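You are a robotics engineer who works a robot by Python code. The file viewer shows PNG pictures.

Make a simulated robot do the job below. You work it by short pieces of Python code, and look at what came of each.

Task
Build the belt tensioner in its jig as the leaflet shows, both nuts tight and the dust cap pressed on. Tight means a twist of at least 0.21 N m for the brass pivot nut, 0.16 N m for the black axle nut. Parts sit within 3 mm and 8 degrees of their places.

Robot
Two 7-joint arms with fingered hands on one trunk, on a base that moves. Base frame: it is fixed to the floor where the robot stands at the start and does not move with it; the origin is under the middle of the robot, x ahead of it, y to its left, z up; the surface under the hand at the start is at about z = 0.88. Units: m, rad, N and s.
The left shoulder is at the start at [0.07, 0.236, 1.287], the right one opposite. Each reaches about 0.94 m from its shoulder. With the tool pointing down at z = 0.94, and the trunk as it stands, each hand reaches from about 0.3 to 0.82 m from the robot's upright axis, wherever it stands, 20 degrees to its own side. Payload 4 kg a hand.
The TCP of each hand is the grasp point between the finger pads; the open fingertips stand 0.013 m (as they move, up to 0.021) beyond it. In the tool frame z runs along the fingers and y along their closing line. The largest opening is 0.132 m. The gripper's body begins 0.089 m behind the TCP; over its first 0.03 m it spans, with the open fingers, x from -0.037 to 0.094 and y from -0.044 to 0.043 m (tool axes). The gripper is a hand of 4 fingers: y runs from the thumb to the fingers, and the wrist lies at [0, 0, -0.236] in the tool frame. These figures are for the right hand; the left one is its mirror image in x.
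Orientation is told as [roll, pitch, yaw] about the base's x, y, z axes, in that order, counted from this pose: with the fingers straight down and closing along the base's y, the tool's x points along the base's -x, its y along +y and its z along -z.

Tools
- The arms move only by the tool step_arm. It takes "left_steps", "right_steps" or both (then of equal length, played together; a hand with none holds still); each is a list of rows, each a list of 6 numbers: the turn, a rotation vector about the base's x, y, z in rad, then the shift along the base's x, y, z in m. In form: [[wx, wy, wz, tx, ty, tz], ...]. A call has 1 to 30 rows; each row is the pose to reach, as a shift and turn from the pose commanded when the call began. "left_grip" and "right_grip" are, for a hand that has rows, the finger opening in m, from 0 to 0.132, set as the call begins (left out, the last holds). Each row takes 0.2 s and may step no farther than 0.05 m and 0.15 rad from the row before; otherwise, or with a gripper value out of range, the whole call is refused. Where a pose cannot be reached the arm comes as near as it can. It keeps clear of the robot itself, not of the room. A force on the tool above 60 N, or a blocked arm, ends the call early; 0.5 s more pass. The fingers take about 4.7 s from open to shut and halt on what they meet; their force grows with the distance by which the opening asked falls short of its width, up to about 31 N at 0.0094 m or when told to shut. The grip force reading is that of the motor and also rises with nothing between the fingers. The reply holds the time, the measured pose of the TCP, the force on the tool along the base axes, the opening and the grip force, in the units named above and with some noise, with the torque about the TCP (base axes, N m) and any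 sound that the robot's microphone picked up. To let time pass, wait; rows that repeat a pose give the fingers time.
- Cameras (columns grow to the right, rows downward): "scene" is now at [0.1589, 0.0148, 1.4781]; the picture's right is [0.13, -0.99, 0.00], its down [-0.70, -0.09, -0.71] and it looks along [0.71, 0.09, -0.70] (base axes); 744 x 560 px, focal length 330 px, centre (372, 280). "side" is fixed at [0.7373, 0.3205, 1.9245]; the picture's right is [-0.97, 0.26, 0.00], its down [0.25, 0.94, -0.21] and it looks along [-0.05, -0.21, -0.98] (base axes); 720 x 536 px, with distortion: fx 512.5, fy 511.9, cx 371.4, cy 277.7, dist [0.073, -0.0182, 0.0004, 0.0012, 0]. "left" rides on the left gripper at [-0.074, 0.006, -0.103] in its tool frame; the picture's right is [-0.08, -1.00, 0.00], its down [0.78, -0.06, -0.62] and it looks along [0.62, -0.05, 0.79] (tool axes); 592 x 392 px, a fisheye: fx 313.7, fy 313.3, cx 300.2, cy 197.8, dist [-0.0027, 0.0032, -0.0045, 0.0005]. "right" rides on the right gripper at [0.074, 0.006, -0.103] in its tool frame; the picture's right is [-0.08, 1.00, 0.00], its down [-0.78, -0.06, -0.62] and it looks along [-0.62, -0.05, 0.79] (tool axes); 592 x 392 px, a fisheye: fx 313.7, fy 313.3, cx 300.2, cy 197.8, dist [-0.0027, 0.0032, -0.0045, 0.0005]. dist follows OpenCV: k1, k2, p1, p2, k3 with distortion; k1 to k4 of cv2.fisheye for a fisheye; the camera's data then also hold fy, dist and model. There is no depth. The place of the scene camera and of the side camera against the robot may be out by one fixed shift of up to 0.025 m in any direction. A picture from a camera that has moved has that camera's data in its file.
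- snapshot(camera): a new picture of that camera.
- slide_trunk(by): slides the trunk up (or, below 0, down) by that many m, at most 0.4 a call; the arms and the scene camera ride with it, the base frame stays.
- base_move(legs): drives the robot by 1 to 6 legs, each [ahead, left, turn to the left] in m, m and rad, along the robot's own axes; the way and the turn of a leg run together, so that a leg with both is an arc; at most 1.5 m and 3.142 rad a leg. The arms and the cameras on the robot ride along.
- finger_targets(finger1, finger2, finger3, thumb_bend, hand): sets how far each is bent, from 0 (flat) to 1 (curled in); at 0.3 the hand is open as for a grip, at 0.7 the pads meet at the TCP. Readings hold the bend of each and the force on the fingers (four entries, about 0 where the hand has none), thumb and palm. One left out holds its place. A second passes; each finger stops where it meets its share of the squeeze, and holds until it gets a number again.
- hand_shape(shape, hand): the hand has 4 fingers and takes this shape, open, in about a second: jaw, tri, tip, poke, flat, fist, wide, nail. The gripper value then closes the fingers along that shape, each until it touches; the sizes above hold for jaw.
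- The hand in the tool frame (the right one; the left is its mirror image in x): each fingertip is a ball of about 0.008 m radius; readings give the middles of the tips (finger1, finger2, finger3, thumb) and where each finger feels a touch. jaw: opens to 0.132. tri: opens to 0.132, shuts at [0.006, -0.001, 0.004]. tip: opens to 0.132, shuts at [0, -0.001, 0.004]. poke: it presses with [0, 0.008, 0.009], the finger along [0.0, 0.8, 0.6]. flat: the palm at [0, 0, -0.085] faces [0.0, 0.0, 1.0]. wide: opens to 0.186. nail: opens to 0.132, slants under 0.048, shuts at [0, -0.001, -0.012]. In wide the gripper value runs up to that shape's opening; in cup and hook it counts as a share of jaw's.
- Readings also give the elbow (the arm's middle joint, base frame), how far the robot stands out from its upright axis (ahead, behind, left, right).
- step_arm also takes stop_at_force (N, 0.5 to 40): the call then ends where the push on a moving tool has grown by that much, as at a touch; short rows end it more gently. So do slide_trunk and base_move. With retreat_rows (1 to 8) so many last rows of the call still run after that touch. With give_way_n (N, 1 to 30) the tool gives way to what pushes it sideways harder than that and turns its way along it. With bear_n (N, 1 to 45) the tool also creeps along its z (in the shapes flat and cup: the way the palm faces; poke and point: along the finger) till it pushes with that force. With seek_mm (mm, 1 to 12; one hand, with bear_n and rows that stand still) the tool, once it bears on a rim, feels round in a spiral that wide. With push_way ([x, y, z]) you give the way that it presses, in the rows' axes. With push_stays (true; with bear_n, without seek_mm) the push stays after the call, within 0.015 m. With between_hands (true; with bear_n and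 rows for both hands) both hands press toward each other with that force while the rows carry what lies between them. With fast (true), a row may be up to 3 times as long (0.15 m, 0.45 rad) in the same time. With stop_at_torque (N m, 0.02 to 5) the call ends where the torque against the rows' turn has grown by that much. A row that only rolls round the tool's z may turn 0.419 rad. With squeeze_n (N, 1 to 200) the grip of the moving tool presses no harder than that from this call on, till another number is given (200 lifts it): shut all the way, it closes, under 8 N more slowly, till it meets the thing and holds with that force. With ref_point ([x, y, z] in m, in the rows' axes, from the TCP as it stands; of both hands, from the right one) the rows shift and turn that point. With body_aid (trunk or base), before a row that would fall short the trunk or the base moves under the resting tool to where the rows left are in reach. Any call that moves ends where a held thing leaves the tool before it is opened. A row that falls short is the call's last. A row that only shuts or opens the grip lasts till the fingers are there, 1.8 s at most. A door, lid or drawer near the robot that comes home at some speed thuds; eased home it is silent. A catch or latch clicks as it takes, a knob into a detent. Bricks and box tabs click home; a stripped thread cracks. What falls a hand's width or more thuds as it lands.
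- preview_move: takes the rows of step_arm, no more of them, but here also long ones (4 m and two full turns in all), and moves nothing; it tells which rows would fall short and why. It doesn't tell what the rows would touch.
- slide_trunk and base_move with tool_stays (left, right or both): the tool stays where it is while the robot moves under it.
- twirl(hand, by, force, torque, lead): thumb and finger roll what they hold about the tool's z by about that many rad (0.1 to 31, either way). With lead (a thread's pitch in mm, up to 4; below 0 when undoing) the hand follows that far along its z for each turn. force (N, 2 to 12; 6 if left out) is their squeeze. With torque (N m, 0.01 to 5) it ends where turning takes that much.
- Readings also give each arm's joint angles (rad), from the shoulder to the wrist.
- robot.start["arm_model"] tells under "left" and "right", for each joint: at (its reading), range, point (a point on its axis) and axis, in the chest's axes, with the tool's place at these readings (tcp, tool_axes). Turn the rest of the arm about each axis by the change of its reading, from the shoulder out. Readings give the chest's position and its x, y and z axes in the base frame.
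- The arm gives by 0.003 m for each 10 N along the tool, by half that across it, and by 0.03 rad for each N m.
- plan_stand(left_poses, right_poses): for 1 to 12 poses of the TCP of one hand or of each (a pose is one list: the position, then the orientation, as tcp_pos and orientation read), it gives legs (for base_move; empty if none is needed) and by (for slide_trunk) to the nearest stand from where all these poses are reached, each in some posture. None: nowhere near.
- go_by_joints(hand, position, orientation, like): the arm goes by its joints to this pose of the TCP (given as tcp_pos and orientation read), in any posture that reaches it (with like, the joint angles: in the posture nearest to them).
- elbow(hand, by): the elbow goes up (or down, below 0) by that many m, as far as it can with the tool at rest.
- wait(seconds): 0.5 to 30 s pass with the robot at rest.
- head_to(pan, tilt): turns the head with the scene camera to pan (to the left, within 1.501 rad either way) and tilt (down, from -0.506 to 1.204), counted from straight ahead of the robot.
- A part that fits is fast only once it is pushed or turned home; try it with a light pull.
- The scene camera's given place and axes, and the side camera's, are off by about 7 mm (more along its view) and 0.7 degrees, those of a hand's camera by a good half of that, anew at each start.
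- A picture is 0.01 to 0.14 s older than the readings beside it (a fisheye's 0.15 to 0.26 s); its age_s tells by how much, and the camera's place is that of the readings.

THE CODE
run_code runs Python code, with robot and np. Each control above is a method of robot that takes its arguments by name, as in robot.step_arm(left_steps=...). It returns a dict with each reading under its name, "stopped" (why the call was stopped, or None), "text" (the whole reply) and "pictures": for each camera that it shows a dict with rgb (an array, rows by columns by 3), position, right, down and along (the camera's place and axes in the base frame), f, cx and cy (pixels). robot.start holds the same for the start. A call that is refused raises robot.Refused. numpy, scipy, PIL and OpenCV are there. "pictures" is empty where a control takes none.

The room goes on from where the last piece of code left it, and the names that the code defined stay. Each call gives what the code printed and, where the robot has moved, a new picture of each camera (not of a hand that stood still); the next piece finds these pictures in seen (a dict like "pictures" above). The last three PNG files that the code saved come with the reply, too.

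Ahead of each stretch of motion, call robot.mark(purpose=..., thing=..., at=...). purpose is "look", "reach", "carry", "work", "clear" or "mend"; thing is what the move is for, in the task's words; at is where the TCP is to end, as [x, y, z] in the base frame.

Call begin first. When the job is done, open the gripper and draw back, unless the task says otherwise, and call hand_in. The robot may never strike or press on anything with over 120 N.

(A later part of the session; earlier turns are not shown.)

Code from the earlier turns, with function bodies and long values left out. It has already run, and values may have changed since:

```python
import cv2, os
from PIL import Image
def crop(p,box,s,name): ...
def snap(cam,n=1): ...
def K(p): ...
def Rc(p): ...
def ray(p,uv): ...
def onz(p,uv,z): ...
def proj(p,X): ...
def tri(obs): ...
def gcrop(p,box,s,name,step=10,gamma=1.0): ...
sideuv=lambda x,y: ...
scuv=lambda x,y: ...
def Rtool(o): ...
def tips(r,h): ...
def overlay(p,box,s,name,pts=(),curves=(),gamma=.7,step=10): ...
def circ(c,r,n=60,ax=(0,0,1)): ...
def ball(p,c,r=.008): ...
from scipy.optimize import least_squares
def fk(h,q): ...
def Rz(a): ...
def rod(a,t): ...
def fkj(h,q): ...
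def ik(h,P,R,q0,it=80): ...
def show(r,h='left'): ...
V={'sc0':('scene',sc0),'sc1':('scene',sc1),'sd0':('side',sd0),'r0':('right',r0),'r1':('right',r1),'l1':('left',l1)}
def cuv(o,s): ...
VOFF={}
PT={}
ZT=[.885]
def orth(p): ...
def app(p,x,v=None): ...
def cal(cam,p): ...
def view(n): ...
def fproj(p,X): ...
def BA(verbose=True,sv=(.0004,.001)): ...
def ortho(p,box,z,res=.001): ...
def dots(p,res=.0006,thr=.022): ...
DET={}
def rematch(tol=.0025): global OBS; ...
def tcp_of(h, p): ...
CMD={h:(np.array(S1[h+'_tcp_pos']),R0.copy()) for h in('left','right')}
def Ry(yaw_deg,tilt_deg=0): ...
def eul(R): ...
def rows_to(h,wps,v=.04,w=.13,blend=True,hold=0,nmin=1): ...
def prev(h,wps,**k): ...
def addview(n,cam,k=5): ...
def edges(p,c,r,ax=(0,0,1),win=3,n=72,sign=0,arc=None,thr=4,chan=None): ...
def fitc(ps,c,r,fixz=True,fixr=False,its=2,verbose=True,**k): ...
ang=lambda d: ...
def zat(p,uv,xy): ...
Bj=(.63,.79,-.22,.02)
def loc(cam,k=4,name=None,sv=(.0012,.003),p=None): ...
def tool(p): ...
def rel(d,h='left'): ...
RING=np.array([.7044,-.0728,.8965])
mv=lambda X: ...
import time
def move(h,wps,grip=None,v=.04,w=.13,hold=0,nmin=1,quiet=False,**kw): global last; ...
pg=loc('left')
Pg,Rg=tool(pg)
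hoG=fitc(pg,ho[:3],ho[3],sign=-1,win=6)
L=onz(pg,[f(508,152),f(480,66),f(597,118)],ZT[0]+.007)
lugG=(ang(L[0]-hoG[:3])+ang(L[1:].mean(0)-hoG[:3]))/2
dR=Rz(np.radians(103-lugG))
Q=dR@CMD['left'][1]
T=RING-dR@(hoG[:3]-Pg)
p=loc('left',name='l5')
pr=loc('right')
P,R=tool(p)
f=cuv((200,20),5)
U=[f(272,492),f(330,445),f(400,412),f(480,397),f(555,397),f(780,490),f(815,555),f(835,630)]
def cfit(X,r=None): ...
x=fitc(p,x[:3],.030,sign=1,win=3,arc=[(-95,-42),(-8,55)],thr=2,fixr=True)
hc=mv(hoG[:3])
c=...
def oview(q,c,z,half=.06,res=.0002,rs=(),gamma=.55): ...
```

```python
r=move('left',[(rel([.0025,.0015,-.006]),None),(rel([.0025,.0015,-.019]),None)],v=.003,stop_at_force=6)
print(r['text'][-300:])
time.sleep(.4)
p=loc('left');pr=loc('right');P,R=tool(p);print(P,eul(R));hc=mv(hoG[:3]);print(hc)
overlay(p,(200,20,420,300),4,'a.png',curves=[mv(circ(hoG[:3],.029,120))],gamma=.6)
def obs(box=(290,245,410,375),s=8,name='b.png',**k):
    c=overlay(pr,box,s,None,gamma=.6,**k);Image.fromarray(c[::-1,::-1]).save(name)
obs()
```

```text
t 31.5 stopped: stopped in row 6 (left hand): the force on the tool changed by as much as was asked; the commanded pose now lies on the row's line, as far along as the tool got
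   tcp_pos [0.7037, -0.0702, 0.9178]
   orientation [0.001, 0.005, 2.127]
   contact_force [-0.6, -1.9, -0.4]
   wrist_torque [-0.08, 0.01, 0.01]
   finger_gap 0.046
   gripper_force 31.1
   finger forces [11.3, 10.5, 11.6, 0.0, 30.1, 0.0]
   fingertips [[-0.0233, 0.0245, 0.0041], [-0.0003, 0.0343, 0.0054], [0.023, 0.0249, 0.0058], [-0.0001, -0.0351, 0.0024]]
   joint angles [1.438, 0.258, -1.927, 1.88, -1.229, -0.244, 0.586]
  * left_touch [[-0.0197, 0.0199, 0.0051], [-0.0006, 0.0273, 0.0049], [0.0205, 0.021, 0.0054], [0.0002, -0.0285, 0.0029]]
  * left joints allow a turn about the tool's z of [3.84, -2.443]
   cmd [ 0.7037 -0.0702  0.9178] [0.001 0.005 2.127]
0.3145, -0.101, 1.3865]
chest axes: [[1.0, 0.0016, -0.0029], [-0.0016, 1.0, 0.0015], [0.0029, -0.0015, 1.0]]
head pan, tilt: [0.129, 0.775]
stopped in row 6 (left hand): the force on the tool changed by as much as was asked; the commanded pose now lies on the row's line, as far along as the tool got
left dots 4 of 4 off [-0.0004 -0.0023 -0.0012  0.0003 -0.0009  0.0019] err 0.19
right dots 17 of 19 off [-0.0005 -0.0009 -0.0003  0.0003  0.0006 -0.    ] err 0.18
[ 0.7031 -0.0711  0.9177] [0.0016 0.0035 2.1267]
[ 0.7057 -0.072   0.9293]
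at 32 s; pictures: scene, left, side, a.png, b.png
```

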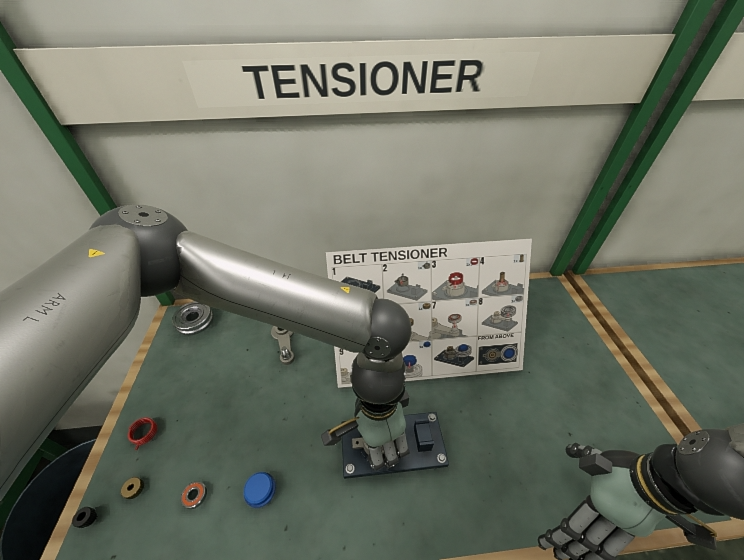

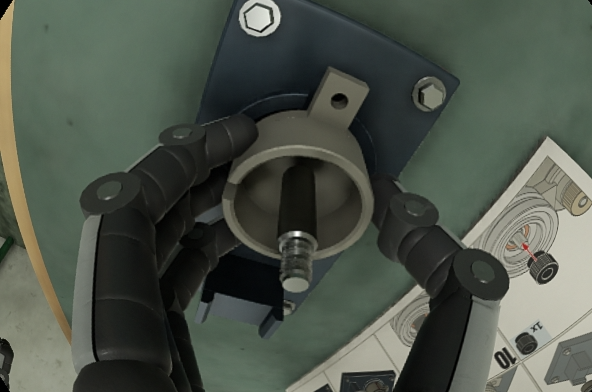

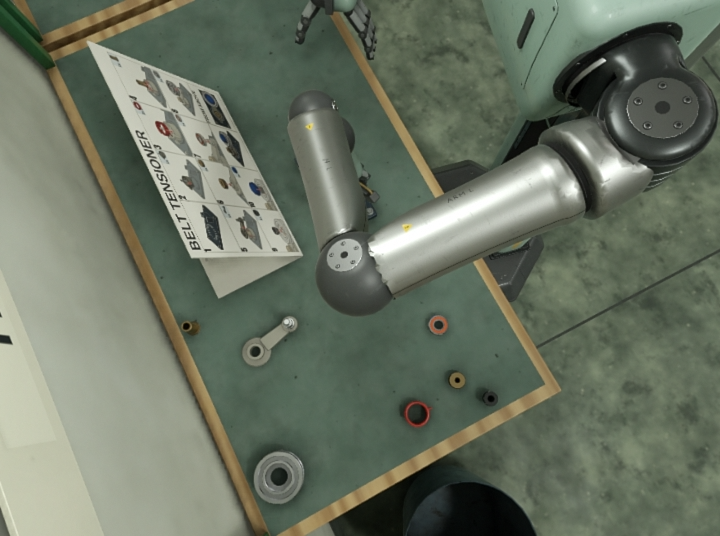

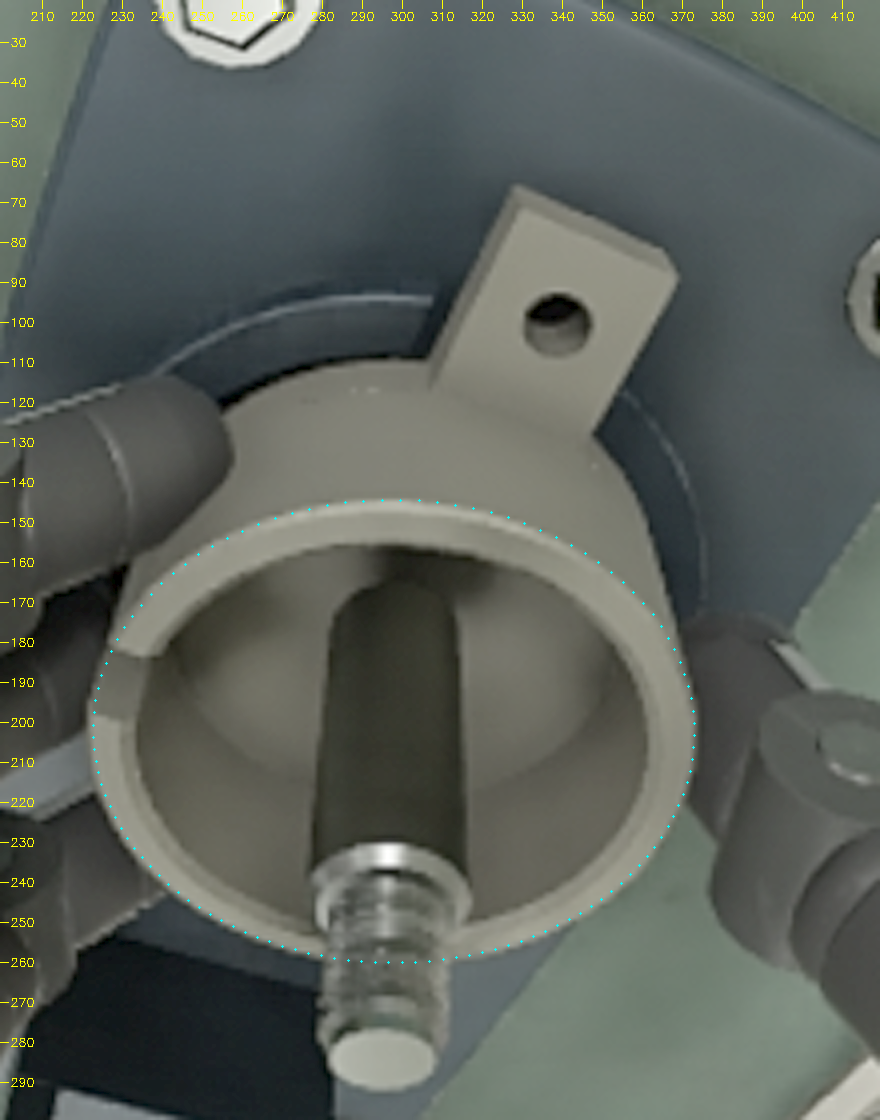

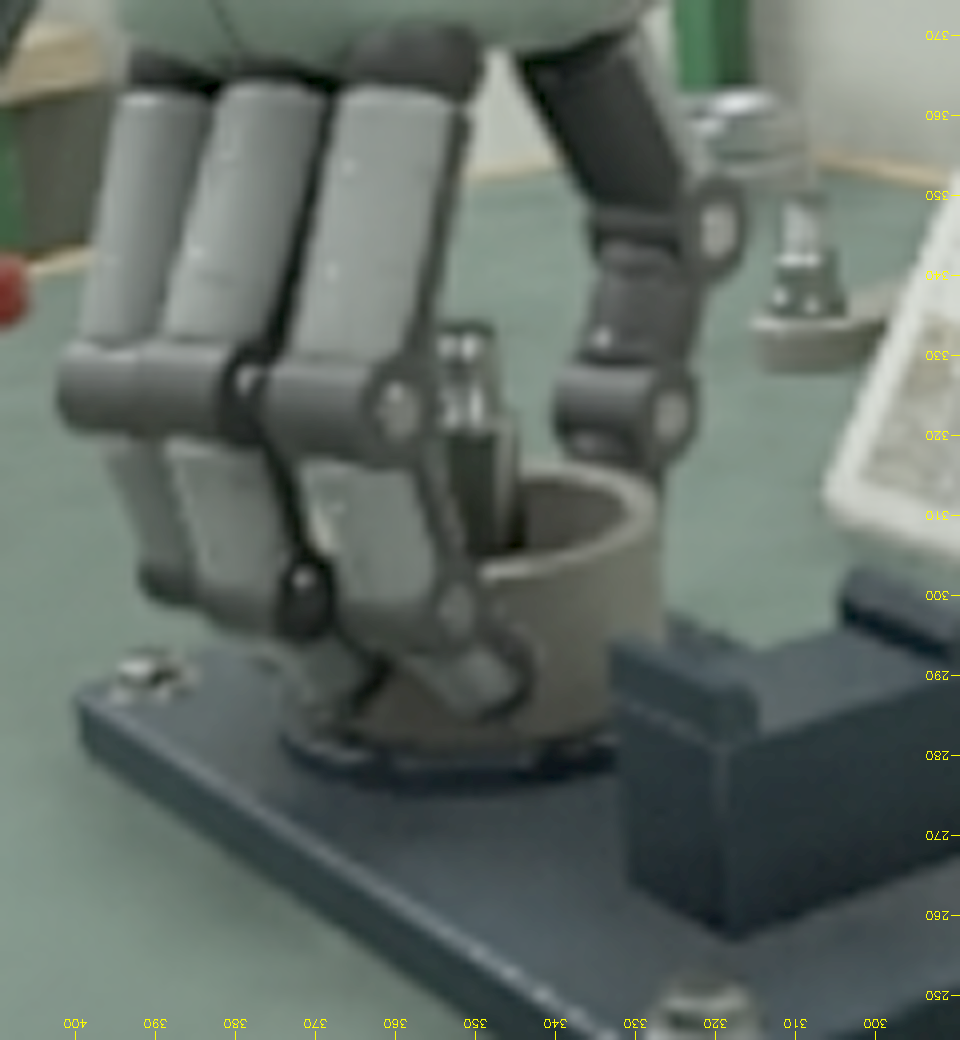

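```python
f=cuv((200,20),4)
U=[f(165,369),f(210,337),f(270,312),f(340,298),f(400,298),f(430,301),f(627,395),f(665,440),f(690,490),f(703,545),f(705,595)]
print(cfit(onz(p,U,.8997)),cfit(onz(p,U,.8997),.0355))
U2=[f(225,407),f(270,380),f(330,362),f(380,357),f(425,361),f(610,447),f(635,485)]
print(cfit(onz(p,U2,.9003),.029))
Image.fromarray(oview(p,hc,.8997,half=.055,res=.0001,rs=(.029,.0355),gamma=.45)).save('a.png')
```

```text
(array([ 0.7053, -0.0741,  0.0377]), np.float64(0.0002055266145142426)) (array([ 0.7048, -0.0714,  0.02  ]), np.float64(0.0010401390717377779))
(array([ 0.7054, -0.0708,  0.02  ]), np.float64(0.0006583841767461782))
at 32 s; pictures: a.png
```

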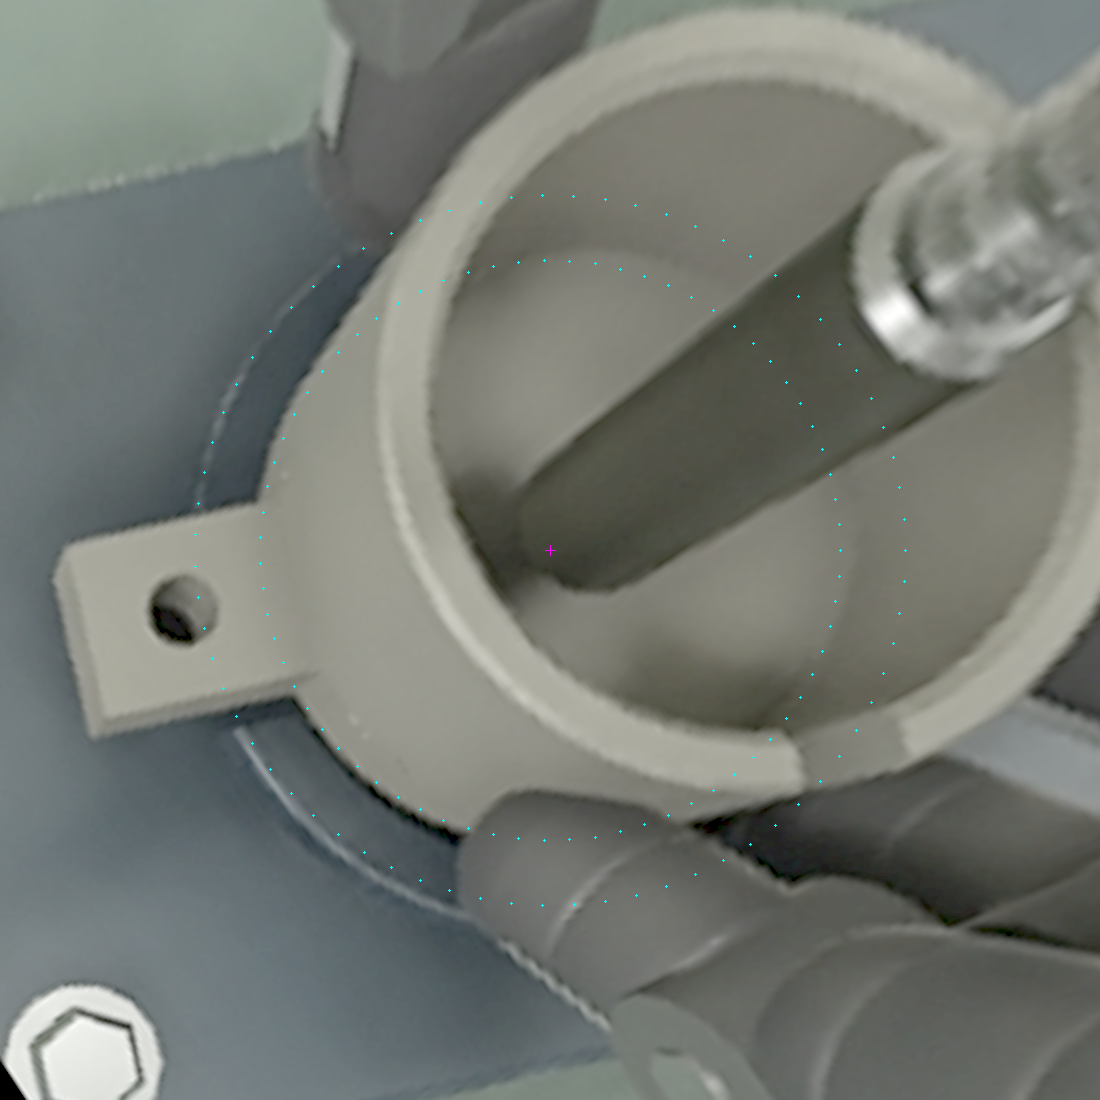

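```python
r=move('left',[(rel([-.0007,-.002,.0003]),None),(rel([-.0007,-.002,-.010]),None)],v=.002,stop_at_force=10)
time.sleep(.4)
p=loc('left');pr=loc('right');P,R=tool(p);print(P,eul(R));hc=mv(hoG[:3]);print(hc)
overlay(p,(200,20,420,300),4,'a.png',curves=[mv(circ(hoG[:3],.029,120))],gamma=.6);obs()
```

```text
t 33.7 stopped: stopped in row 8 (left hand): the force on the tool changed by as much as was asked; the commanded pose now lies on the row's line, as far along as the tool got
   tcp_pos [0.7038, -0.0725, 0.9138]
   orientation [0.003, 0.007, 2.127]
   contact_force [0.0, 0.0, 0.8]
   wrist_torque [-0.08, 0.07, 0.0]
   finger_gap 0.046
   gripper_force 31.1
   finger forces [11.0, 10.0, 11.9, 0.0, 31.8, 0.0]
   fingertips [[-0.0233, 0.0245, 0.0041], [-0.0003, 0.0343, 0.0054], [0.0227, 0.0249, 0.0048], [-0.0001, -0.0351, 0.0024]]
   joint angles [1.428, 0.255, -1.929, 1.868, -1.22, -0.25, 0.578]
  * left_touch [[-0.0201, 0.0204, 0.0054], [-0.0001, 0.0274, 0.0045], [0.02, 0.0209, 0.0038], [0.0002, -0.0289, 0.0033]]
  * left joints allow a turn about the tool's z of [3.84, -2.443]
   cmd [ 0.7038 -0.0725  0.9138] [0.003 0.007 2.127]
left dots 6 of 6 off [-0.0014 -0.0008 -0.001  -0.0009 -0.0018 -0.0014] err 0.51
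right dots 17 of 17 off [-0.0002 -0.0005 -0.0002  0.0007  0.0003 -0.0006] err 0.19
[ 0.7023 -0.0727  0.9138] [0.0048 0.0061 2.1291]
[ 0.7049 -0.0736  0.9255]
at 34 s; pictures: scene, left, side, a.png, b.png
```

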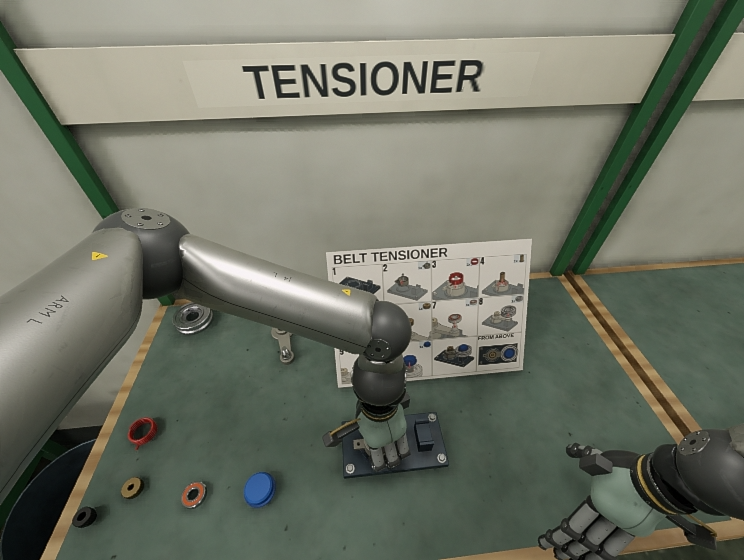

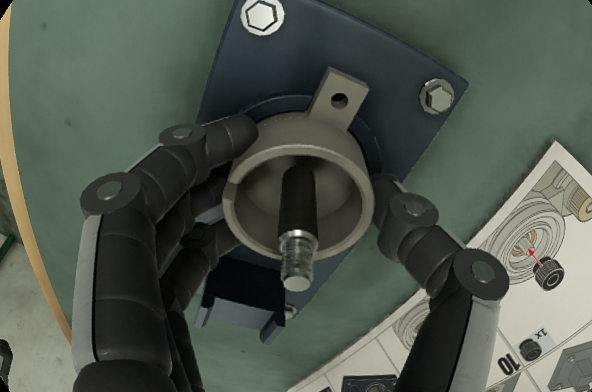

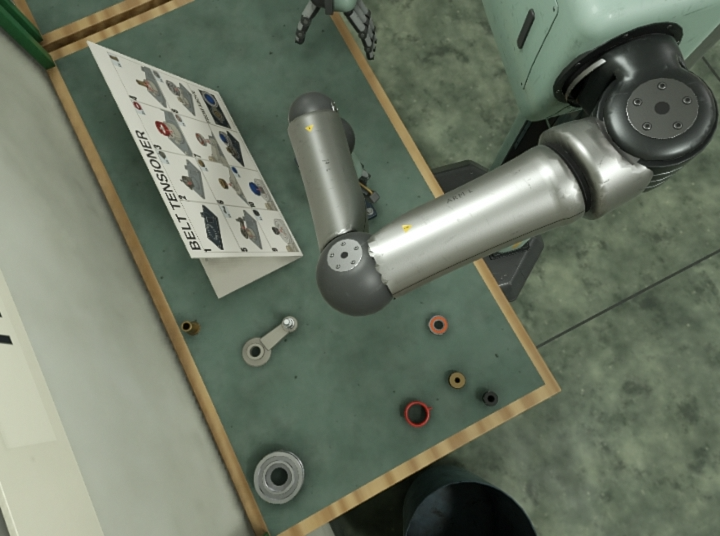

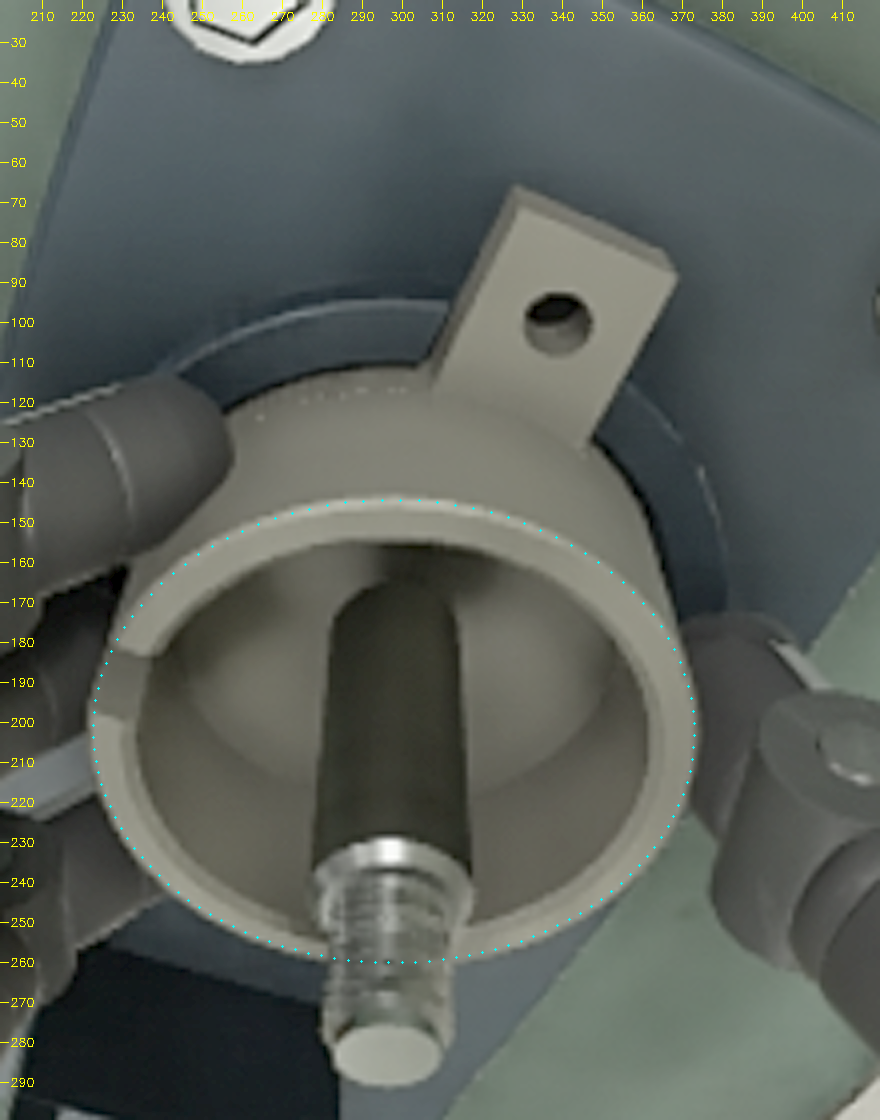

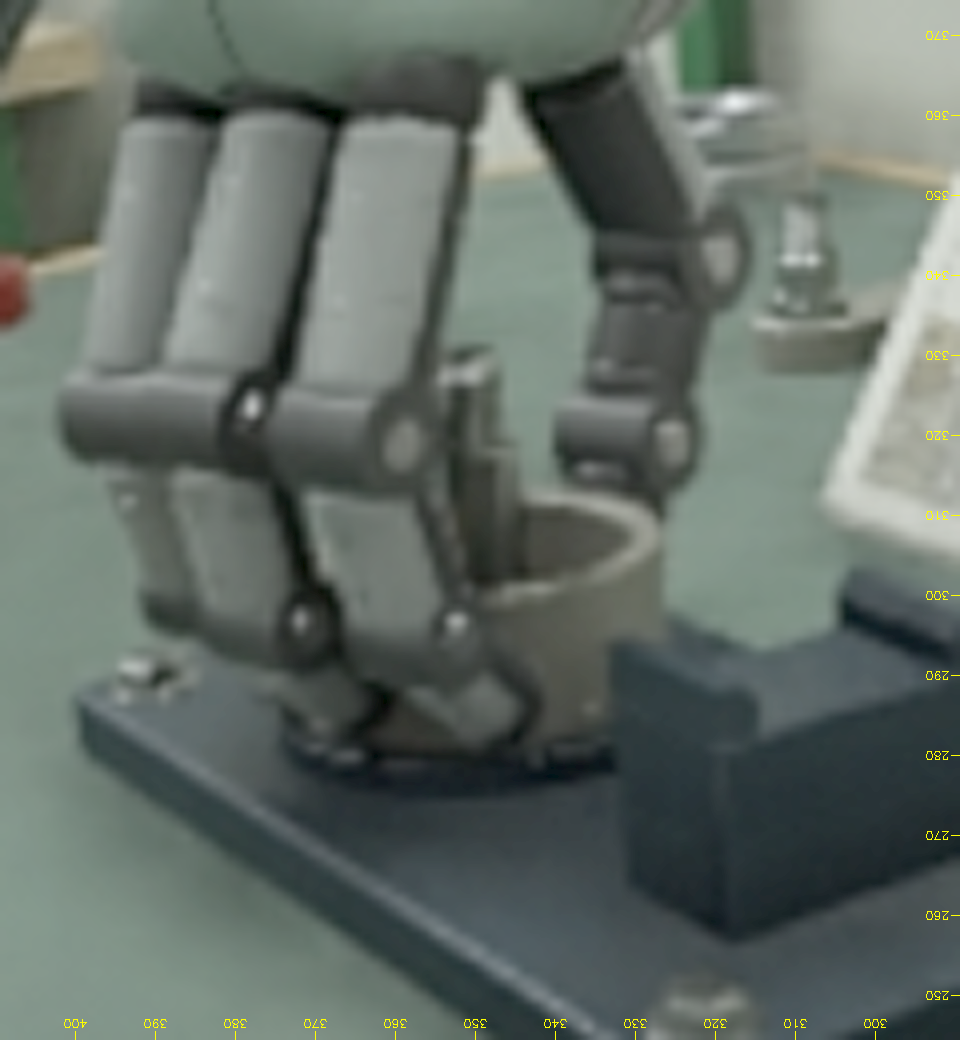

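```python
robot.mark(purpose='clear',thing='spring housing of the tensioner',at=[.70,-.05,.99])
Q=Ry(122)
r=move('left',[(rel([0,0,0]),None)],grip=.072,quiet=True)
r=move('left',[(rel([0,0,.035]),Q),([.703,-.066,.985],Ry(140))],v=.025)
time.sleep(.4)
p=loc('left',name='l6');pr=loc('right',name='r3')
hj=fitc([p,pr],[.705,-.0736,.9245],.029,sign=0,fixz=False,fixr=True)
hj2=fitc([p],hj[:3],.029,sign=-1)
obs(curves=[circ(hj[:3],.029)])
red=(1,-1,0)
c=onz(view('sd0'),sideuv(1028,697),.895)
sp=fitc(view('sd0'),c,.024,sign=-1,chan=red)
ims=[]
for v in ('sd0','sc1','l1','r0','l3','sc0'):
    q=view(v);u=fproj(q,sp[:3])[0].astype(int);w=int(.04*q['f']/np.linalg.norm(q['position']-sp[:3])*1.2);u[0]=np.clip(u[0],w,q['rgb'].shape[1]-w)
    ims.append(cv2.resize(overlay(q,(u[0]-w,u[1]-w,u[0]+w,u[1]+w),250/w,None,curves=[circ([*sp[:2],z],.0235,40) for z in(ZT[0],ZT[0]+.02)]),(500,500)))
Image.fromarray(np.r_[np.concatenate(ims[:3],1),np.concatenate(ims[3:],1)]).save('a.png')
```

```text
t 36.6 stopped: None
   tcp_pos [0.703, -0.0641, 0.9851]
   orientation [-0.007, -0.002, 2.447]
   contact_force [-0.4, -0.5, 0.9]
   wrist_torque [-0.02, -0.06, 0.01]
   finger_gap 0.0729
   gripper_force 0.1
   finger forces [0.0, 0.1, 0.0, 0.0, 0.0, 0.0]
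   fingertips [[-0.0227, 0.0442, 0.0044], [0.0002, 0.0437, 0.0041], [0.0234, 0.0439, 0.0062], [0.0, -0.0461, 0.0031]]
   joint angles [1.62, 0.264, -1.922, 2.007, -1.251, -0.101, 1.023]
  * left joints allow a turn about the tool's z of [4.189, -1.92]
   cmd [ 0.703 -0.066  0.985] [0.     0.     2.4435]
left dots 0 of 12 off [0. 0. 0. 0. 0. 0.] err 0
right dots 17 of 18 off [-0.0003 -0.0004  0.0005 -0.0001  0.0017  0.0004] err 0.12
circle [ 0.7057 -0.0738  0.9247  0.029 ] n 119 med px 1.85
circle [ 0.7083 -0.0716  0.9247  0.0307] n 70 med px 0.12
circle [0.6716 0.3955 0.895  0.0244] n 71 med px 0.07
at 37 s; pictures: scene, left, side, b.png, a.png
```

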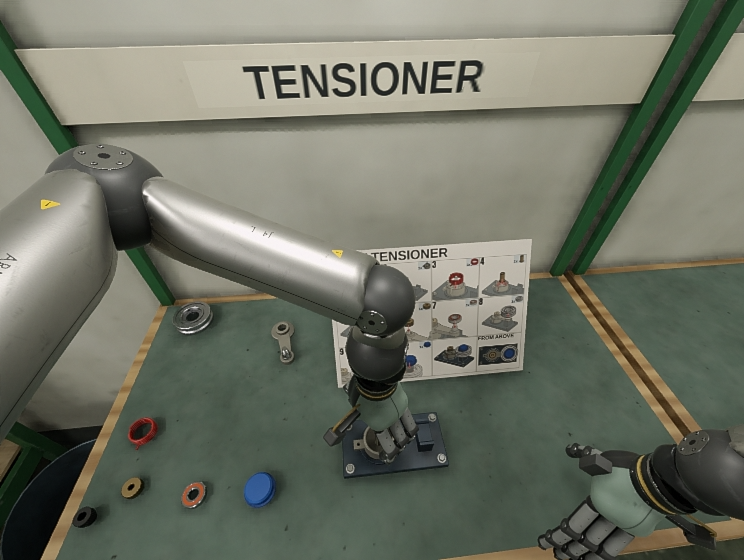

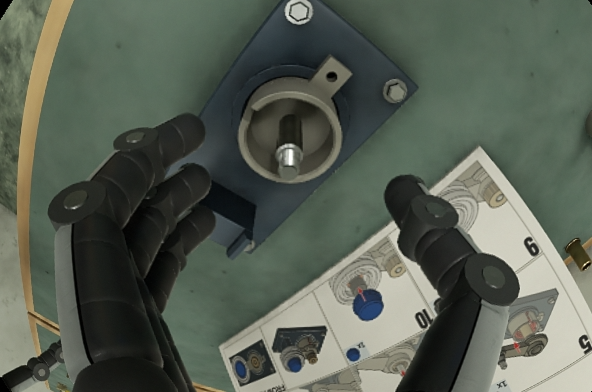

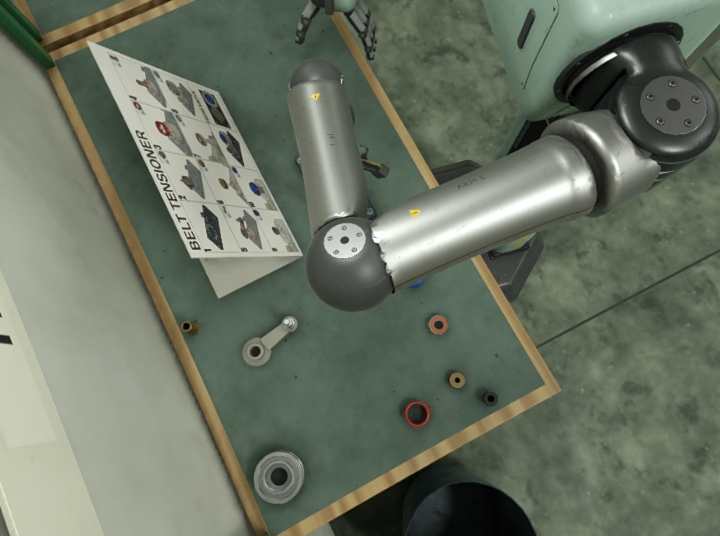

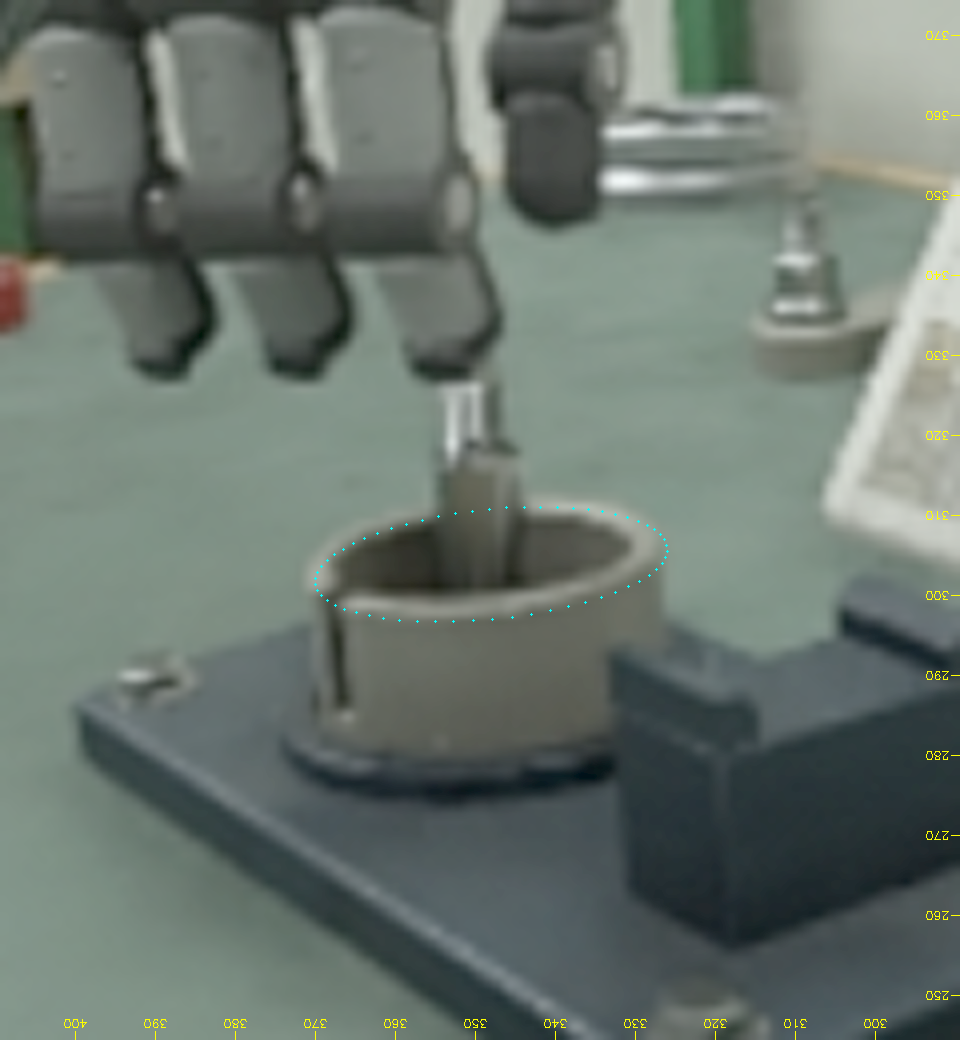

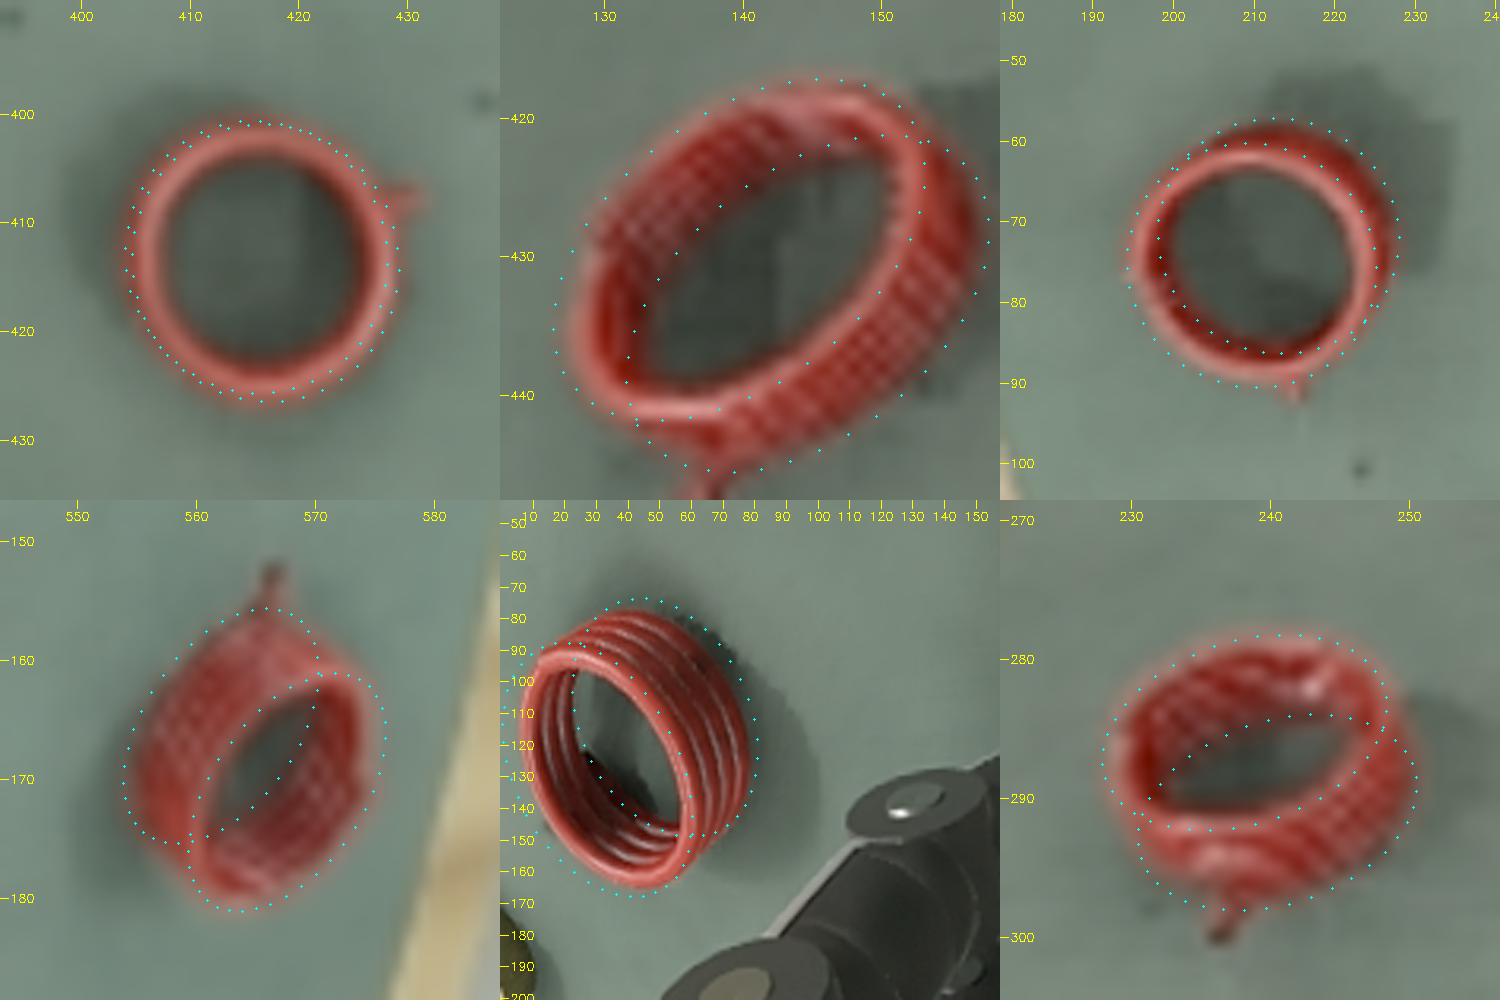

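```python
for d in (V,VOFF,DET): d.pop('l6',None)
p=loc('left');print(p['age_s'],p['raw']['position'],tool(p)[0])
hj2=fitc([p],hj[:3],.029,sign=-1,win=5)
print(np.abs(p['rgb'].astype(float)-seen['left']['rgb']).mean())
M=np.array([PT[k] for k in PT if k.startswith('dot')])
overlay(p,(0,0,592,392),2.5,'a.png',pts=[m for m in M if (m-p['position'])@p['along']>.05],curves=[circ(hj[:3],.029)],step=50);
```

```text
left dots 0 of 11 off [0. 0. 0. 0. 0. 0.] err 0
0.24 [ 0.6411 -0.0212  1.0891] [ 0.7021 -0.0632  0.986 ]
circle [ 0.7083 -0.0716  0.9247  0.0307] n 72 med px 0.12
0.8414158737819452
at 37 s; pictures: a.png
```

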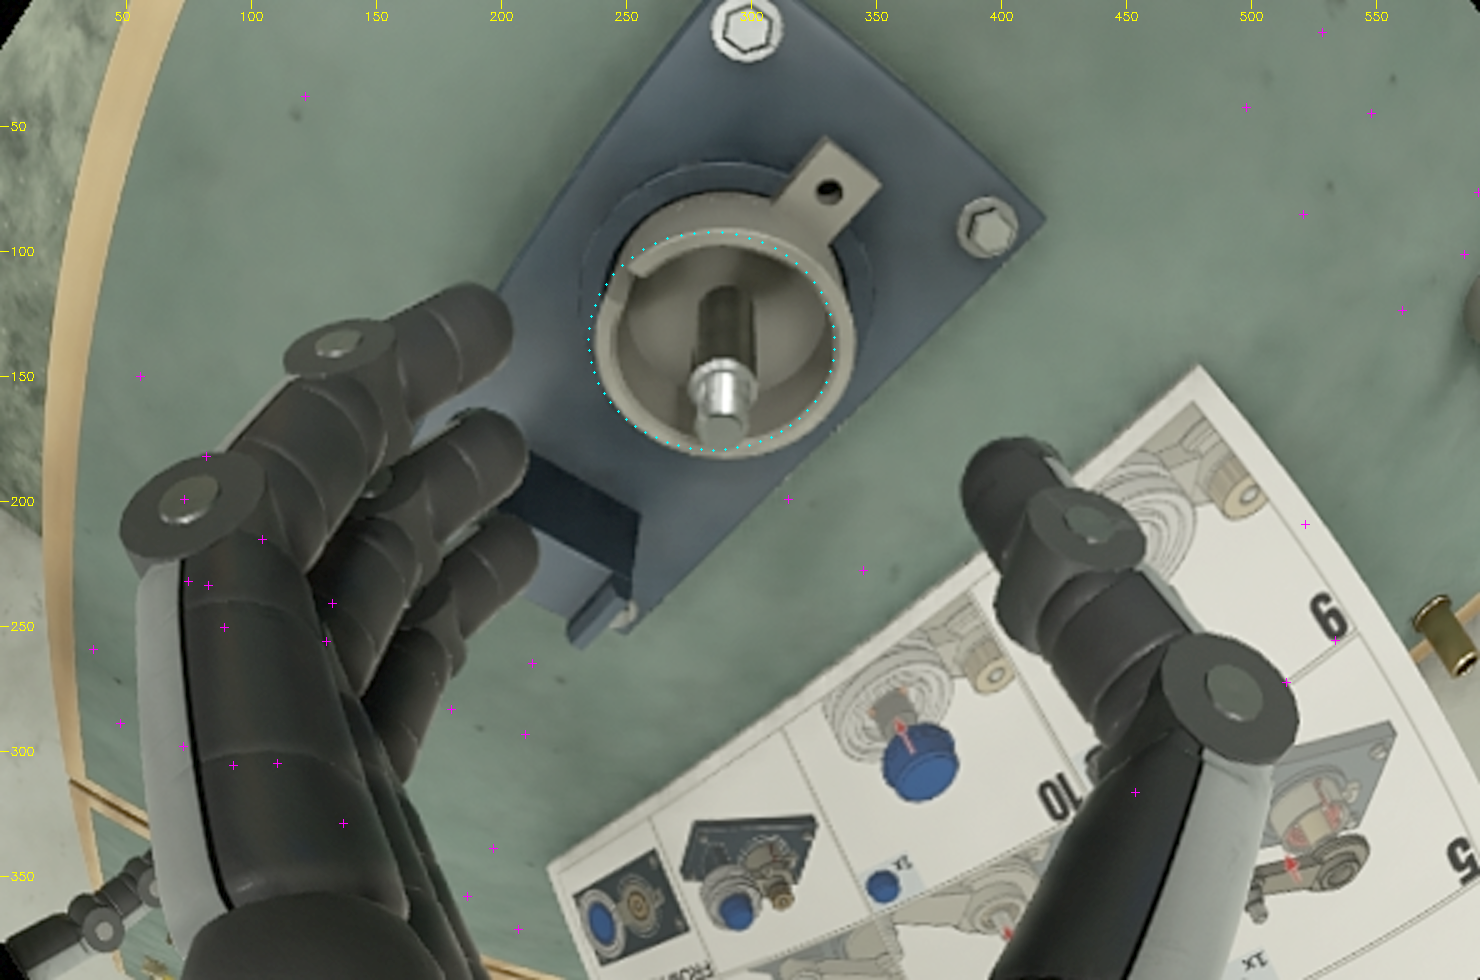

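```python
for n in ('l3','l5'):
    for d in (V,VOFF,DET): d.pop(n,None)
V['lg']=('left',pg['raw']);VOFF['lg']=np.array([-0.0005,0.0003,-0.0024,-0.0022,0,-0.0003])
Q=Ry(160);T=np.array([.6716,.3955,.935])
robot.mark(purpose='reach',thing='red spring of the tensioner',at=[T[0],T[1],.901])
r=move('left',[([.70,0.0,.985],Ry(143)),([T[0],T[1]-.02,.945],Q),(T,Q)],grip=.064,hold=1)
p=loc('left',name='l7')
rematch(.002);BA(sv=(.001,.002));p=view('l7');P,R=tool(p);print(P,eul(R))
overlay(p,(230,70,370,210),7,'a.png',curves=[circ([*sp[:2],z],.023,80) for z in(ZT[0]+.002,ZT[0]+.018)]);
```

```text
t 40.5 stopped: None
   tcp_pos [0.6717, 0.3953, 0.9334]
   orientation [-0.006, -0.008, 2.794]
   contact_force [0.4, -0.2, -0.2]
   wrist_torque [0.01, -0.04, 0.01]
   finger_gap 0.0633
   gripper_force 0.1
   finger forces [0.0, 0.1, 0.1, 0.0, 0.1, 0.0]
   fingertips [[-0.0228, 0.0396, 0.0053], [0.0, 0.0401, 0.0046], [0.0227, 0.0398, 0.0051], [0.0003, -0.0409, 0.0024]]
   joint angles [1.67, 1.491, -2.142, 1.895, -1.127, -0.145, 0.023]
  * left joints allow a turn about the tool's z of [2.967, -2.967]
   cmd [0.6716 0.3955 0.935 ] [0.     0.     2.7925]
left dots 12 of 14 off [-0.0008  0.001   0.0001  0.0001 -0.0001 -0.002 ] err 0.33
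67 dots {'sc0': 83, 'sc1': 66, 'sd0': 59, 'r0': 30, 'r1': 26, 'l1': 30, 'l2': 30, 'r2': 19, 'l4': 18, 'r3': 18, 'lg': 10, 'l7': 14}
scene [ 0.0037  0.0047  0.0112  0.0034 -0.0052 -0.0063] +- [0.0014 0.0019 0.002  0.0018 0.002  0.0018]
side [ 0.0029  0.0042 -0.0006  0.0072  0.0065 -0.0043] +- [0.0026 0.0021 0.0027 0.0024 0.0029 0.0025]
left [ 0.003  -0.0019 -0.0005  0.0032  0.0002 -0.0067] +- [0.0007 0.0014 0.0016 0.0011 0.0014 0.0015]
right [ 0.0031 -0.0005 -0.0015 -0.0033  0.0004  0.0004] +- [0.001  0.0016 0.0017 0.0014 0.0016 0.0015]
table 0.883560483981116 0.001966731087214783
  sc0 63 med px 0.12 [-0.0003  0.0002  0.     -0.0001 -0.0003  0.0003]
  sc1 64 med px 0.11 [ 0.0003 -0.0003 -0.0001  0.0001  0.0002  0.    ]
  sd0 70 med px 0.08 [-0.      0.     -0.     -0.0002  0.0004  0.0001]
  r0 35 med px 0.13 [-0.      0.0001 -0.0003  0.0013  0.0004  0.0002]
  r1 27 med px 0.11 [-0.0001  0.0012  0.0006 -0.0022 -0.0002 -0.0008]
  l1 36 med px 0.12 [ 0.0004 -0.0006  0.001   0.0011 -0.0011  0.0008]
  l2 29 med px 0.12 [ 0.0005 -0.001  -0.0006 -0.0003 -0.0009  0.0011]
  r2 17 med px 0.09 [ 0.0008  0.     -0.0007  0.001  -0.0008  0.0005]
  l4 18 med px 0.13 [-0.0009 -0.0001 -0.0001  0.0005  0.0008  0.0002]
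  r3 17 med px 0.05 [ 0.0001 -0.0003  0.0005 -0.0001  0.0012  0.0003]
  lg 9 med px 0.07 [-0.0005  0.0001 -0.0014 -0.0017  0.0002 -0.0003]
  l7 12 med px 0.15 [-0.0003  0.0005  0.001   0.0005  0.0002 -0.0009]
[0.6711 0.3967 0.9348] [-0.0058 -0.0097  2.7943]
at 41 s; pictures: scene, left, side, a.png
```

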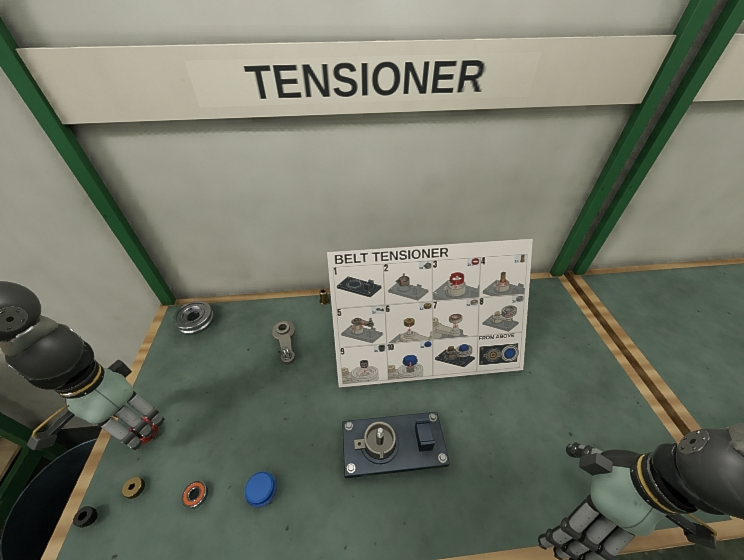

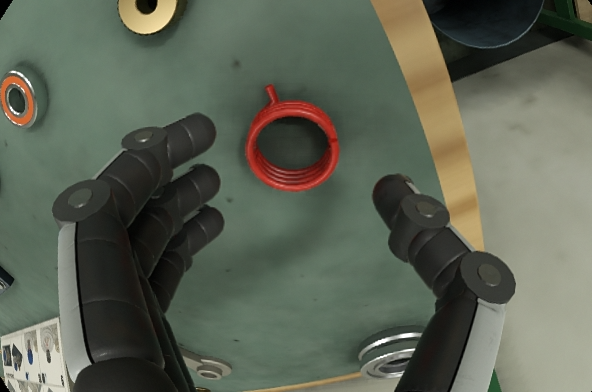

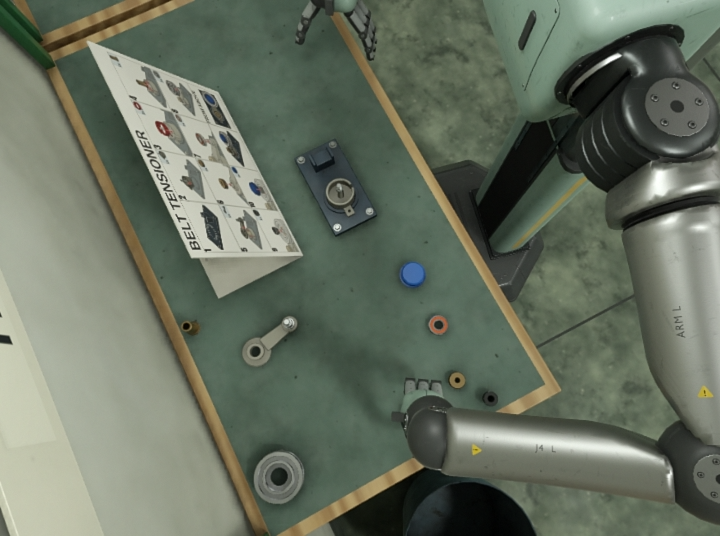

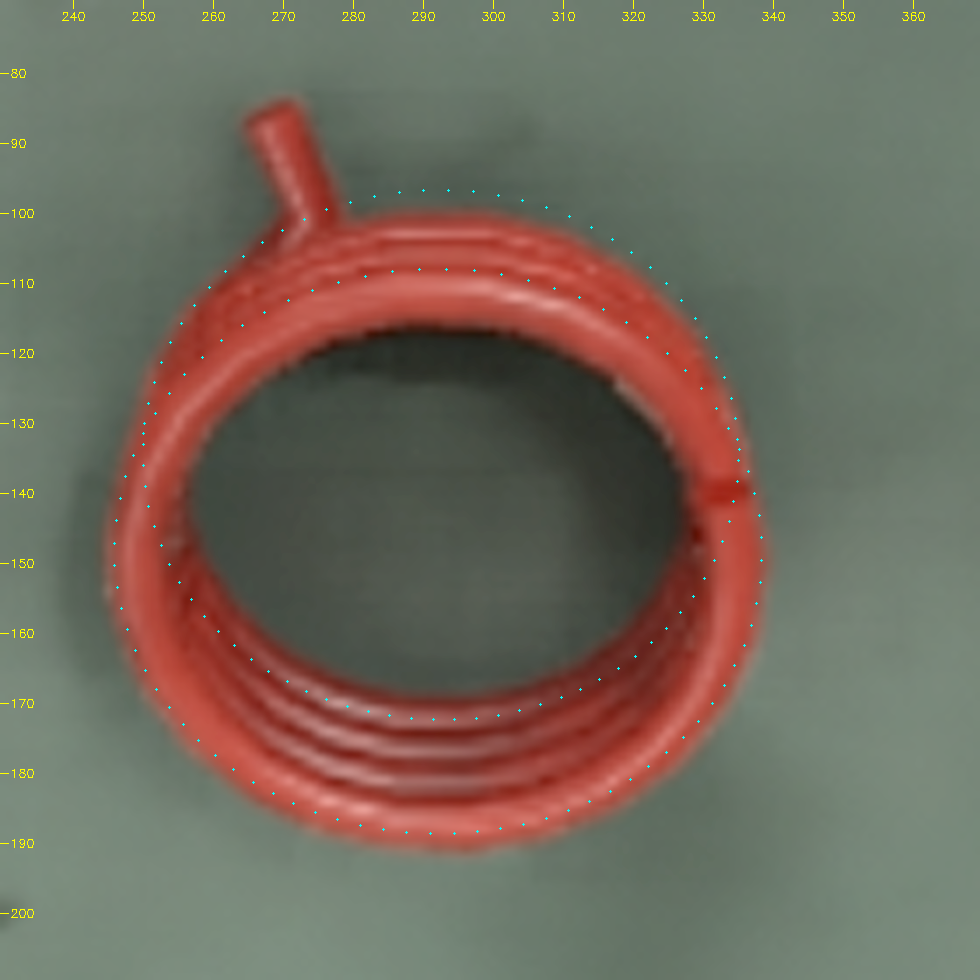

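```python
sp=np.array([.672,.3956,ZT[0]]);print(ang(onz(p,(268.7,85.5),ZT[0]+.002)-sp))
ps=loc('side');pc=loc('scene');pr=loc('right')
hj=fitc([ps,pc],hj[:3],.029,sign=-1,fixz=False,win=2)
T=sp+Q@[0,.0006,0];T[2]=.9012
r=move('left',[(rel(T-P),None)],v=.012,quiet=True)
r=move('left',[(rel([0,0,0]),None)],grip=0.0,hold=1)
pg=loc('left');Pg,Rg=tool(pg);print(Pg,eul(Rg))
overlay(pg,(170,70,430,270),5,'a.png',curves=[circ([*sp[:2],z],.0233,80) for z in(ZT[0]+.002,ZT[0]+.018)]);
Image.fromarray(np.concatenate([oview(q,hj,hj[2],rs=(.029,)) for q in (ps,pc)],1)).save('b.png')
```

```text
-174.29381604476274
side dots 54 of 58 off [-0.0001 -0.      0.     -0.0002  0.0004  0.0001] err 0.16
scene dots 53 of 69 off [ 0.0001  0.      0.0001  0.0004  0.0001 -0.    ] err 0.2
right dots 17 of 18 off [-0.0004  0.0007 -0.0002  0.0005  0.0008  0.001 ] err 0.17
circle [ 0.7047 -0.073   0.9273  0.0292] n 141 med px 0.09
t 44.6 stopped: None
   tcp_pos [0.6711, 0.3941, 0.9015]
   orientation [-0.006, -0.009, 2.793]
   contact_force [-0.1, 0.6, 1.0]
   wrist_torque [-0.01, 0.0, -0.01]
   finger_gap 0.0359
   gripper_force 30.8
   finger forces [10.5, 9.0, 10.5, 0.1, 26.5, 0.0]
   fingertips [[-0.0231, 0.0185, 0.0048], [-0.0008, 0.029, 0.0042], [0.0231, 0.0159, 0.0047], [0.0003, -0.0295, 0.0027]]
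   joint angles [1.587, 1.436, -2.171, 1.843, -1.009, -0.154, 0.014]
  * left_mean force [0.16, -0.11, -0.02]
  * left_touch [[-0.0191, 0.0144, 0.0045], [-0.0005, 0.023, 0.0046], [0.0184, 0.0145, 0.0054], [-0.0001, -0.0227, 0.0029]]
  * left joints allow a turn about the tool's z of [2.967, -2.967]
   cmd [0.6723 0.3939 0.9014] [0.     0.     2.7925]
left dots 11 of 13 off [ 0.0002 -0.0014 -0.0005 -0.0005 -0.0006  0.0006] err 0.2
[0.6718 0.3936 0.9009] [-0.0052 -0.0091  2.7939]
at 45 s; pictures: scene, left, side, a.png, b.png
```

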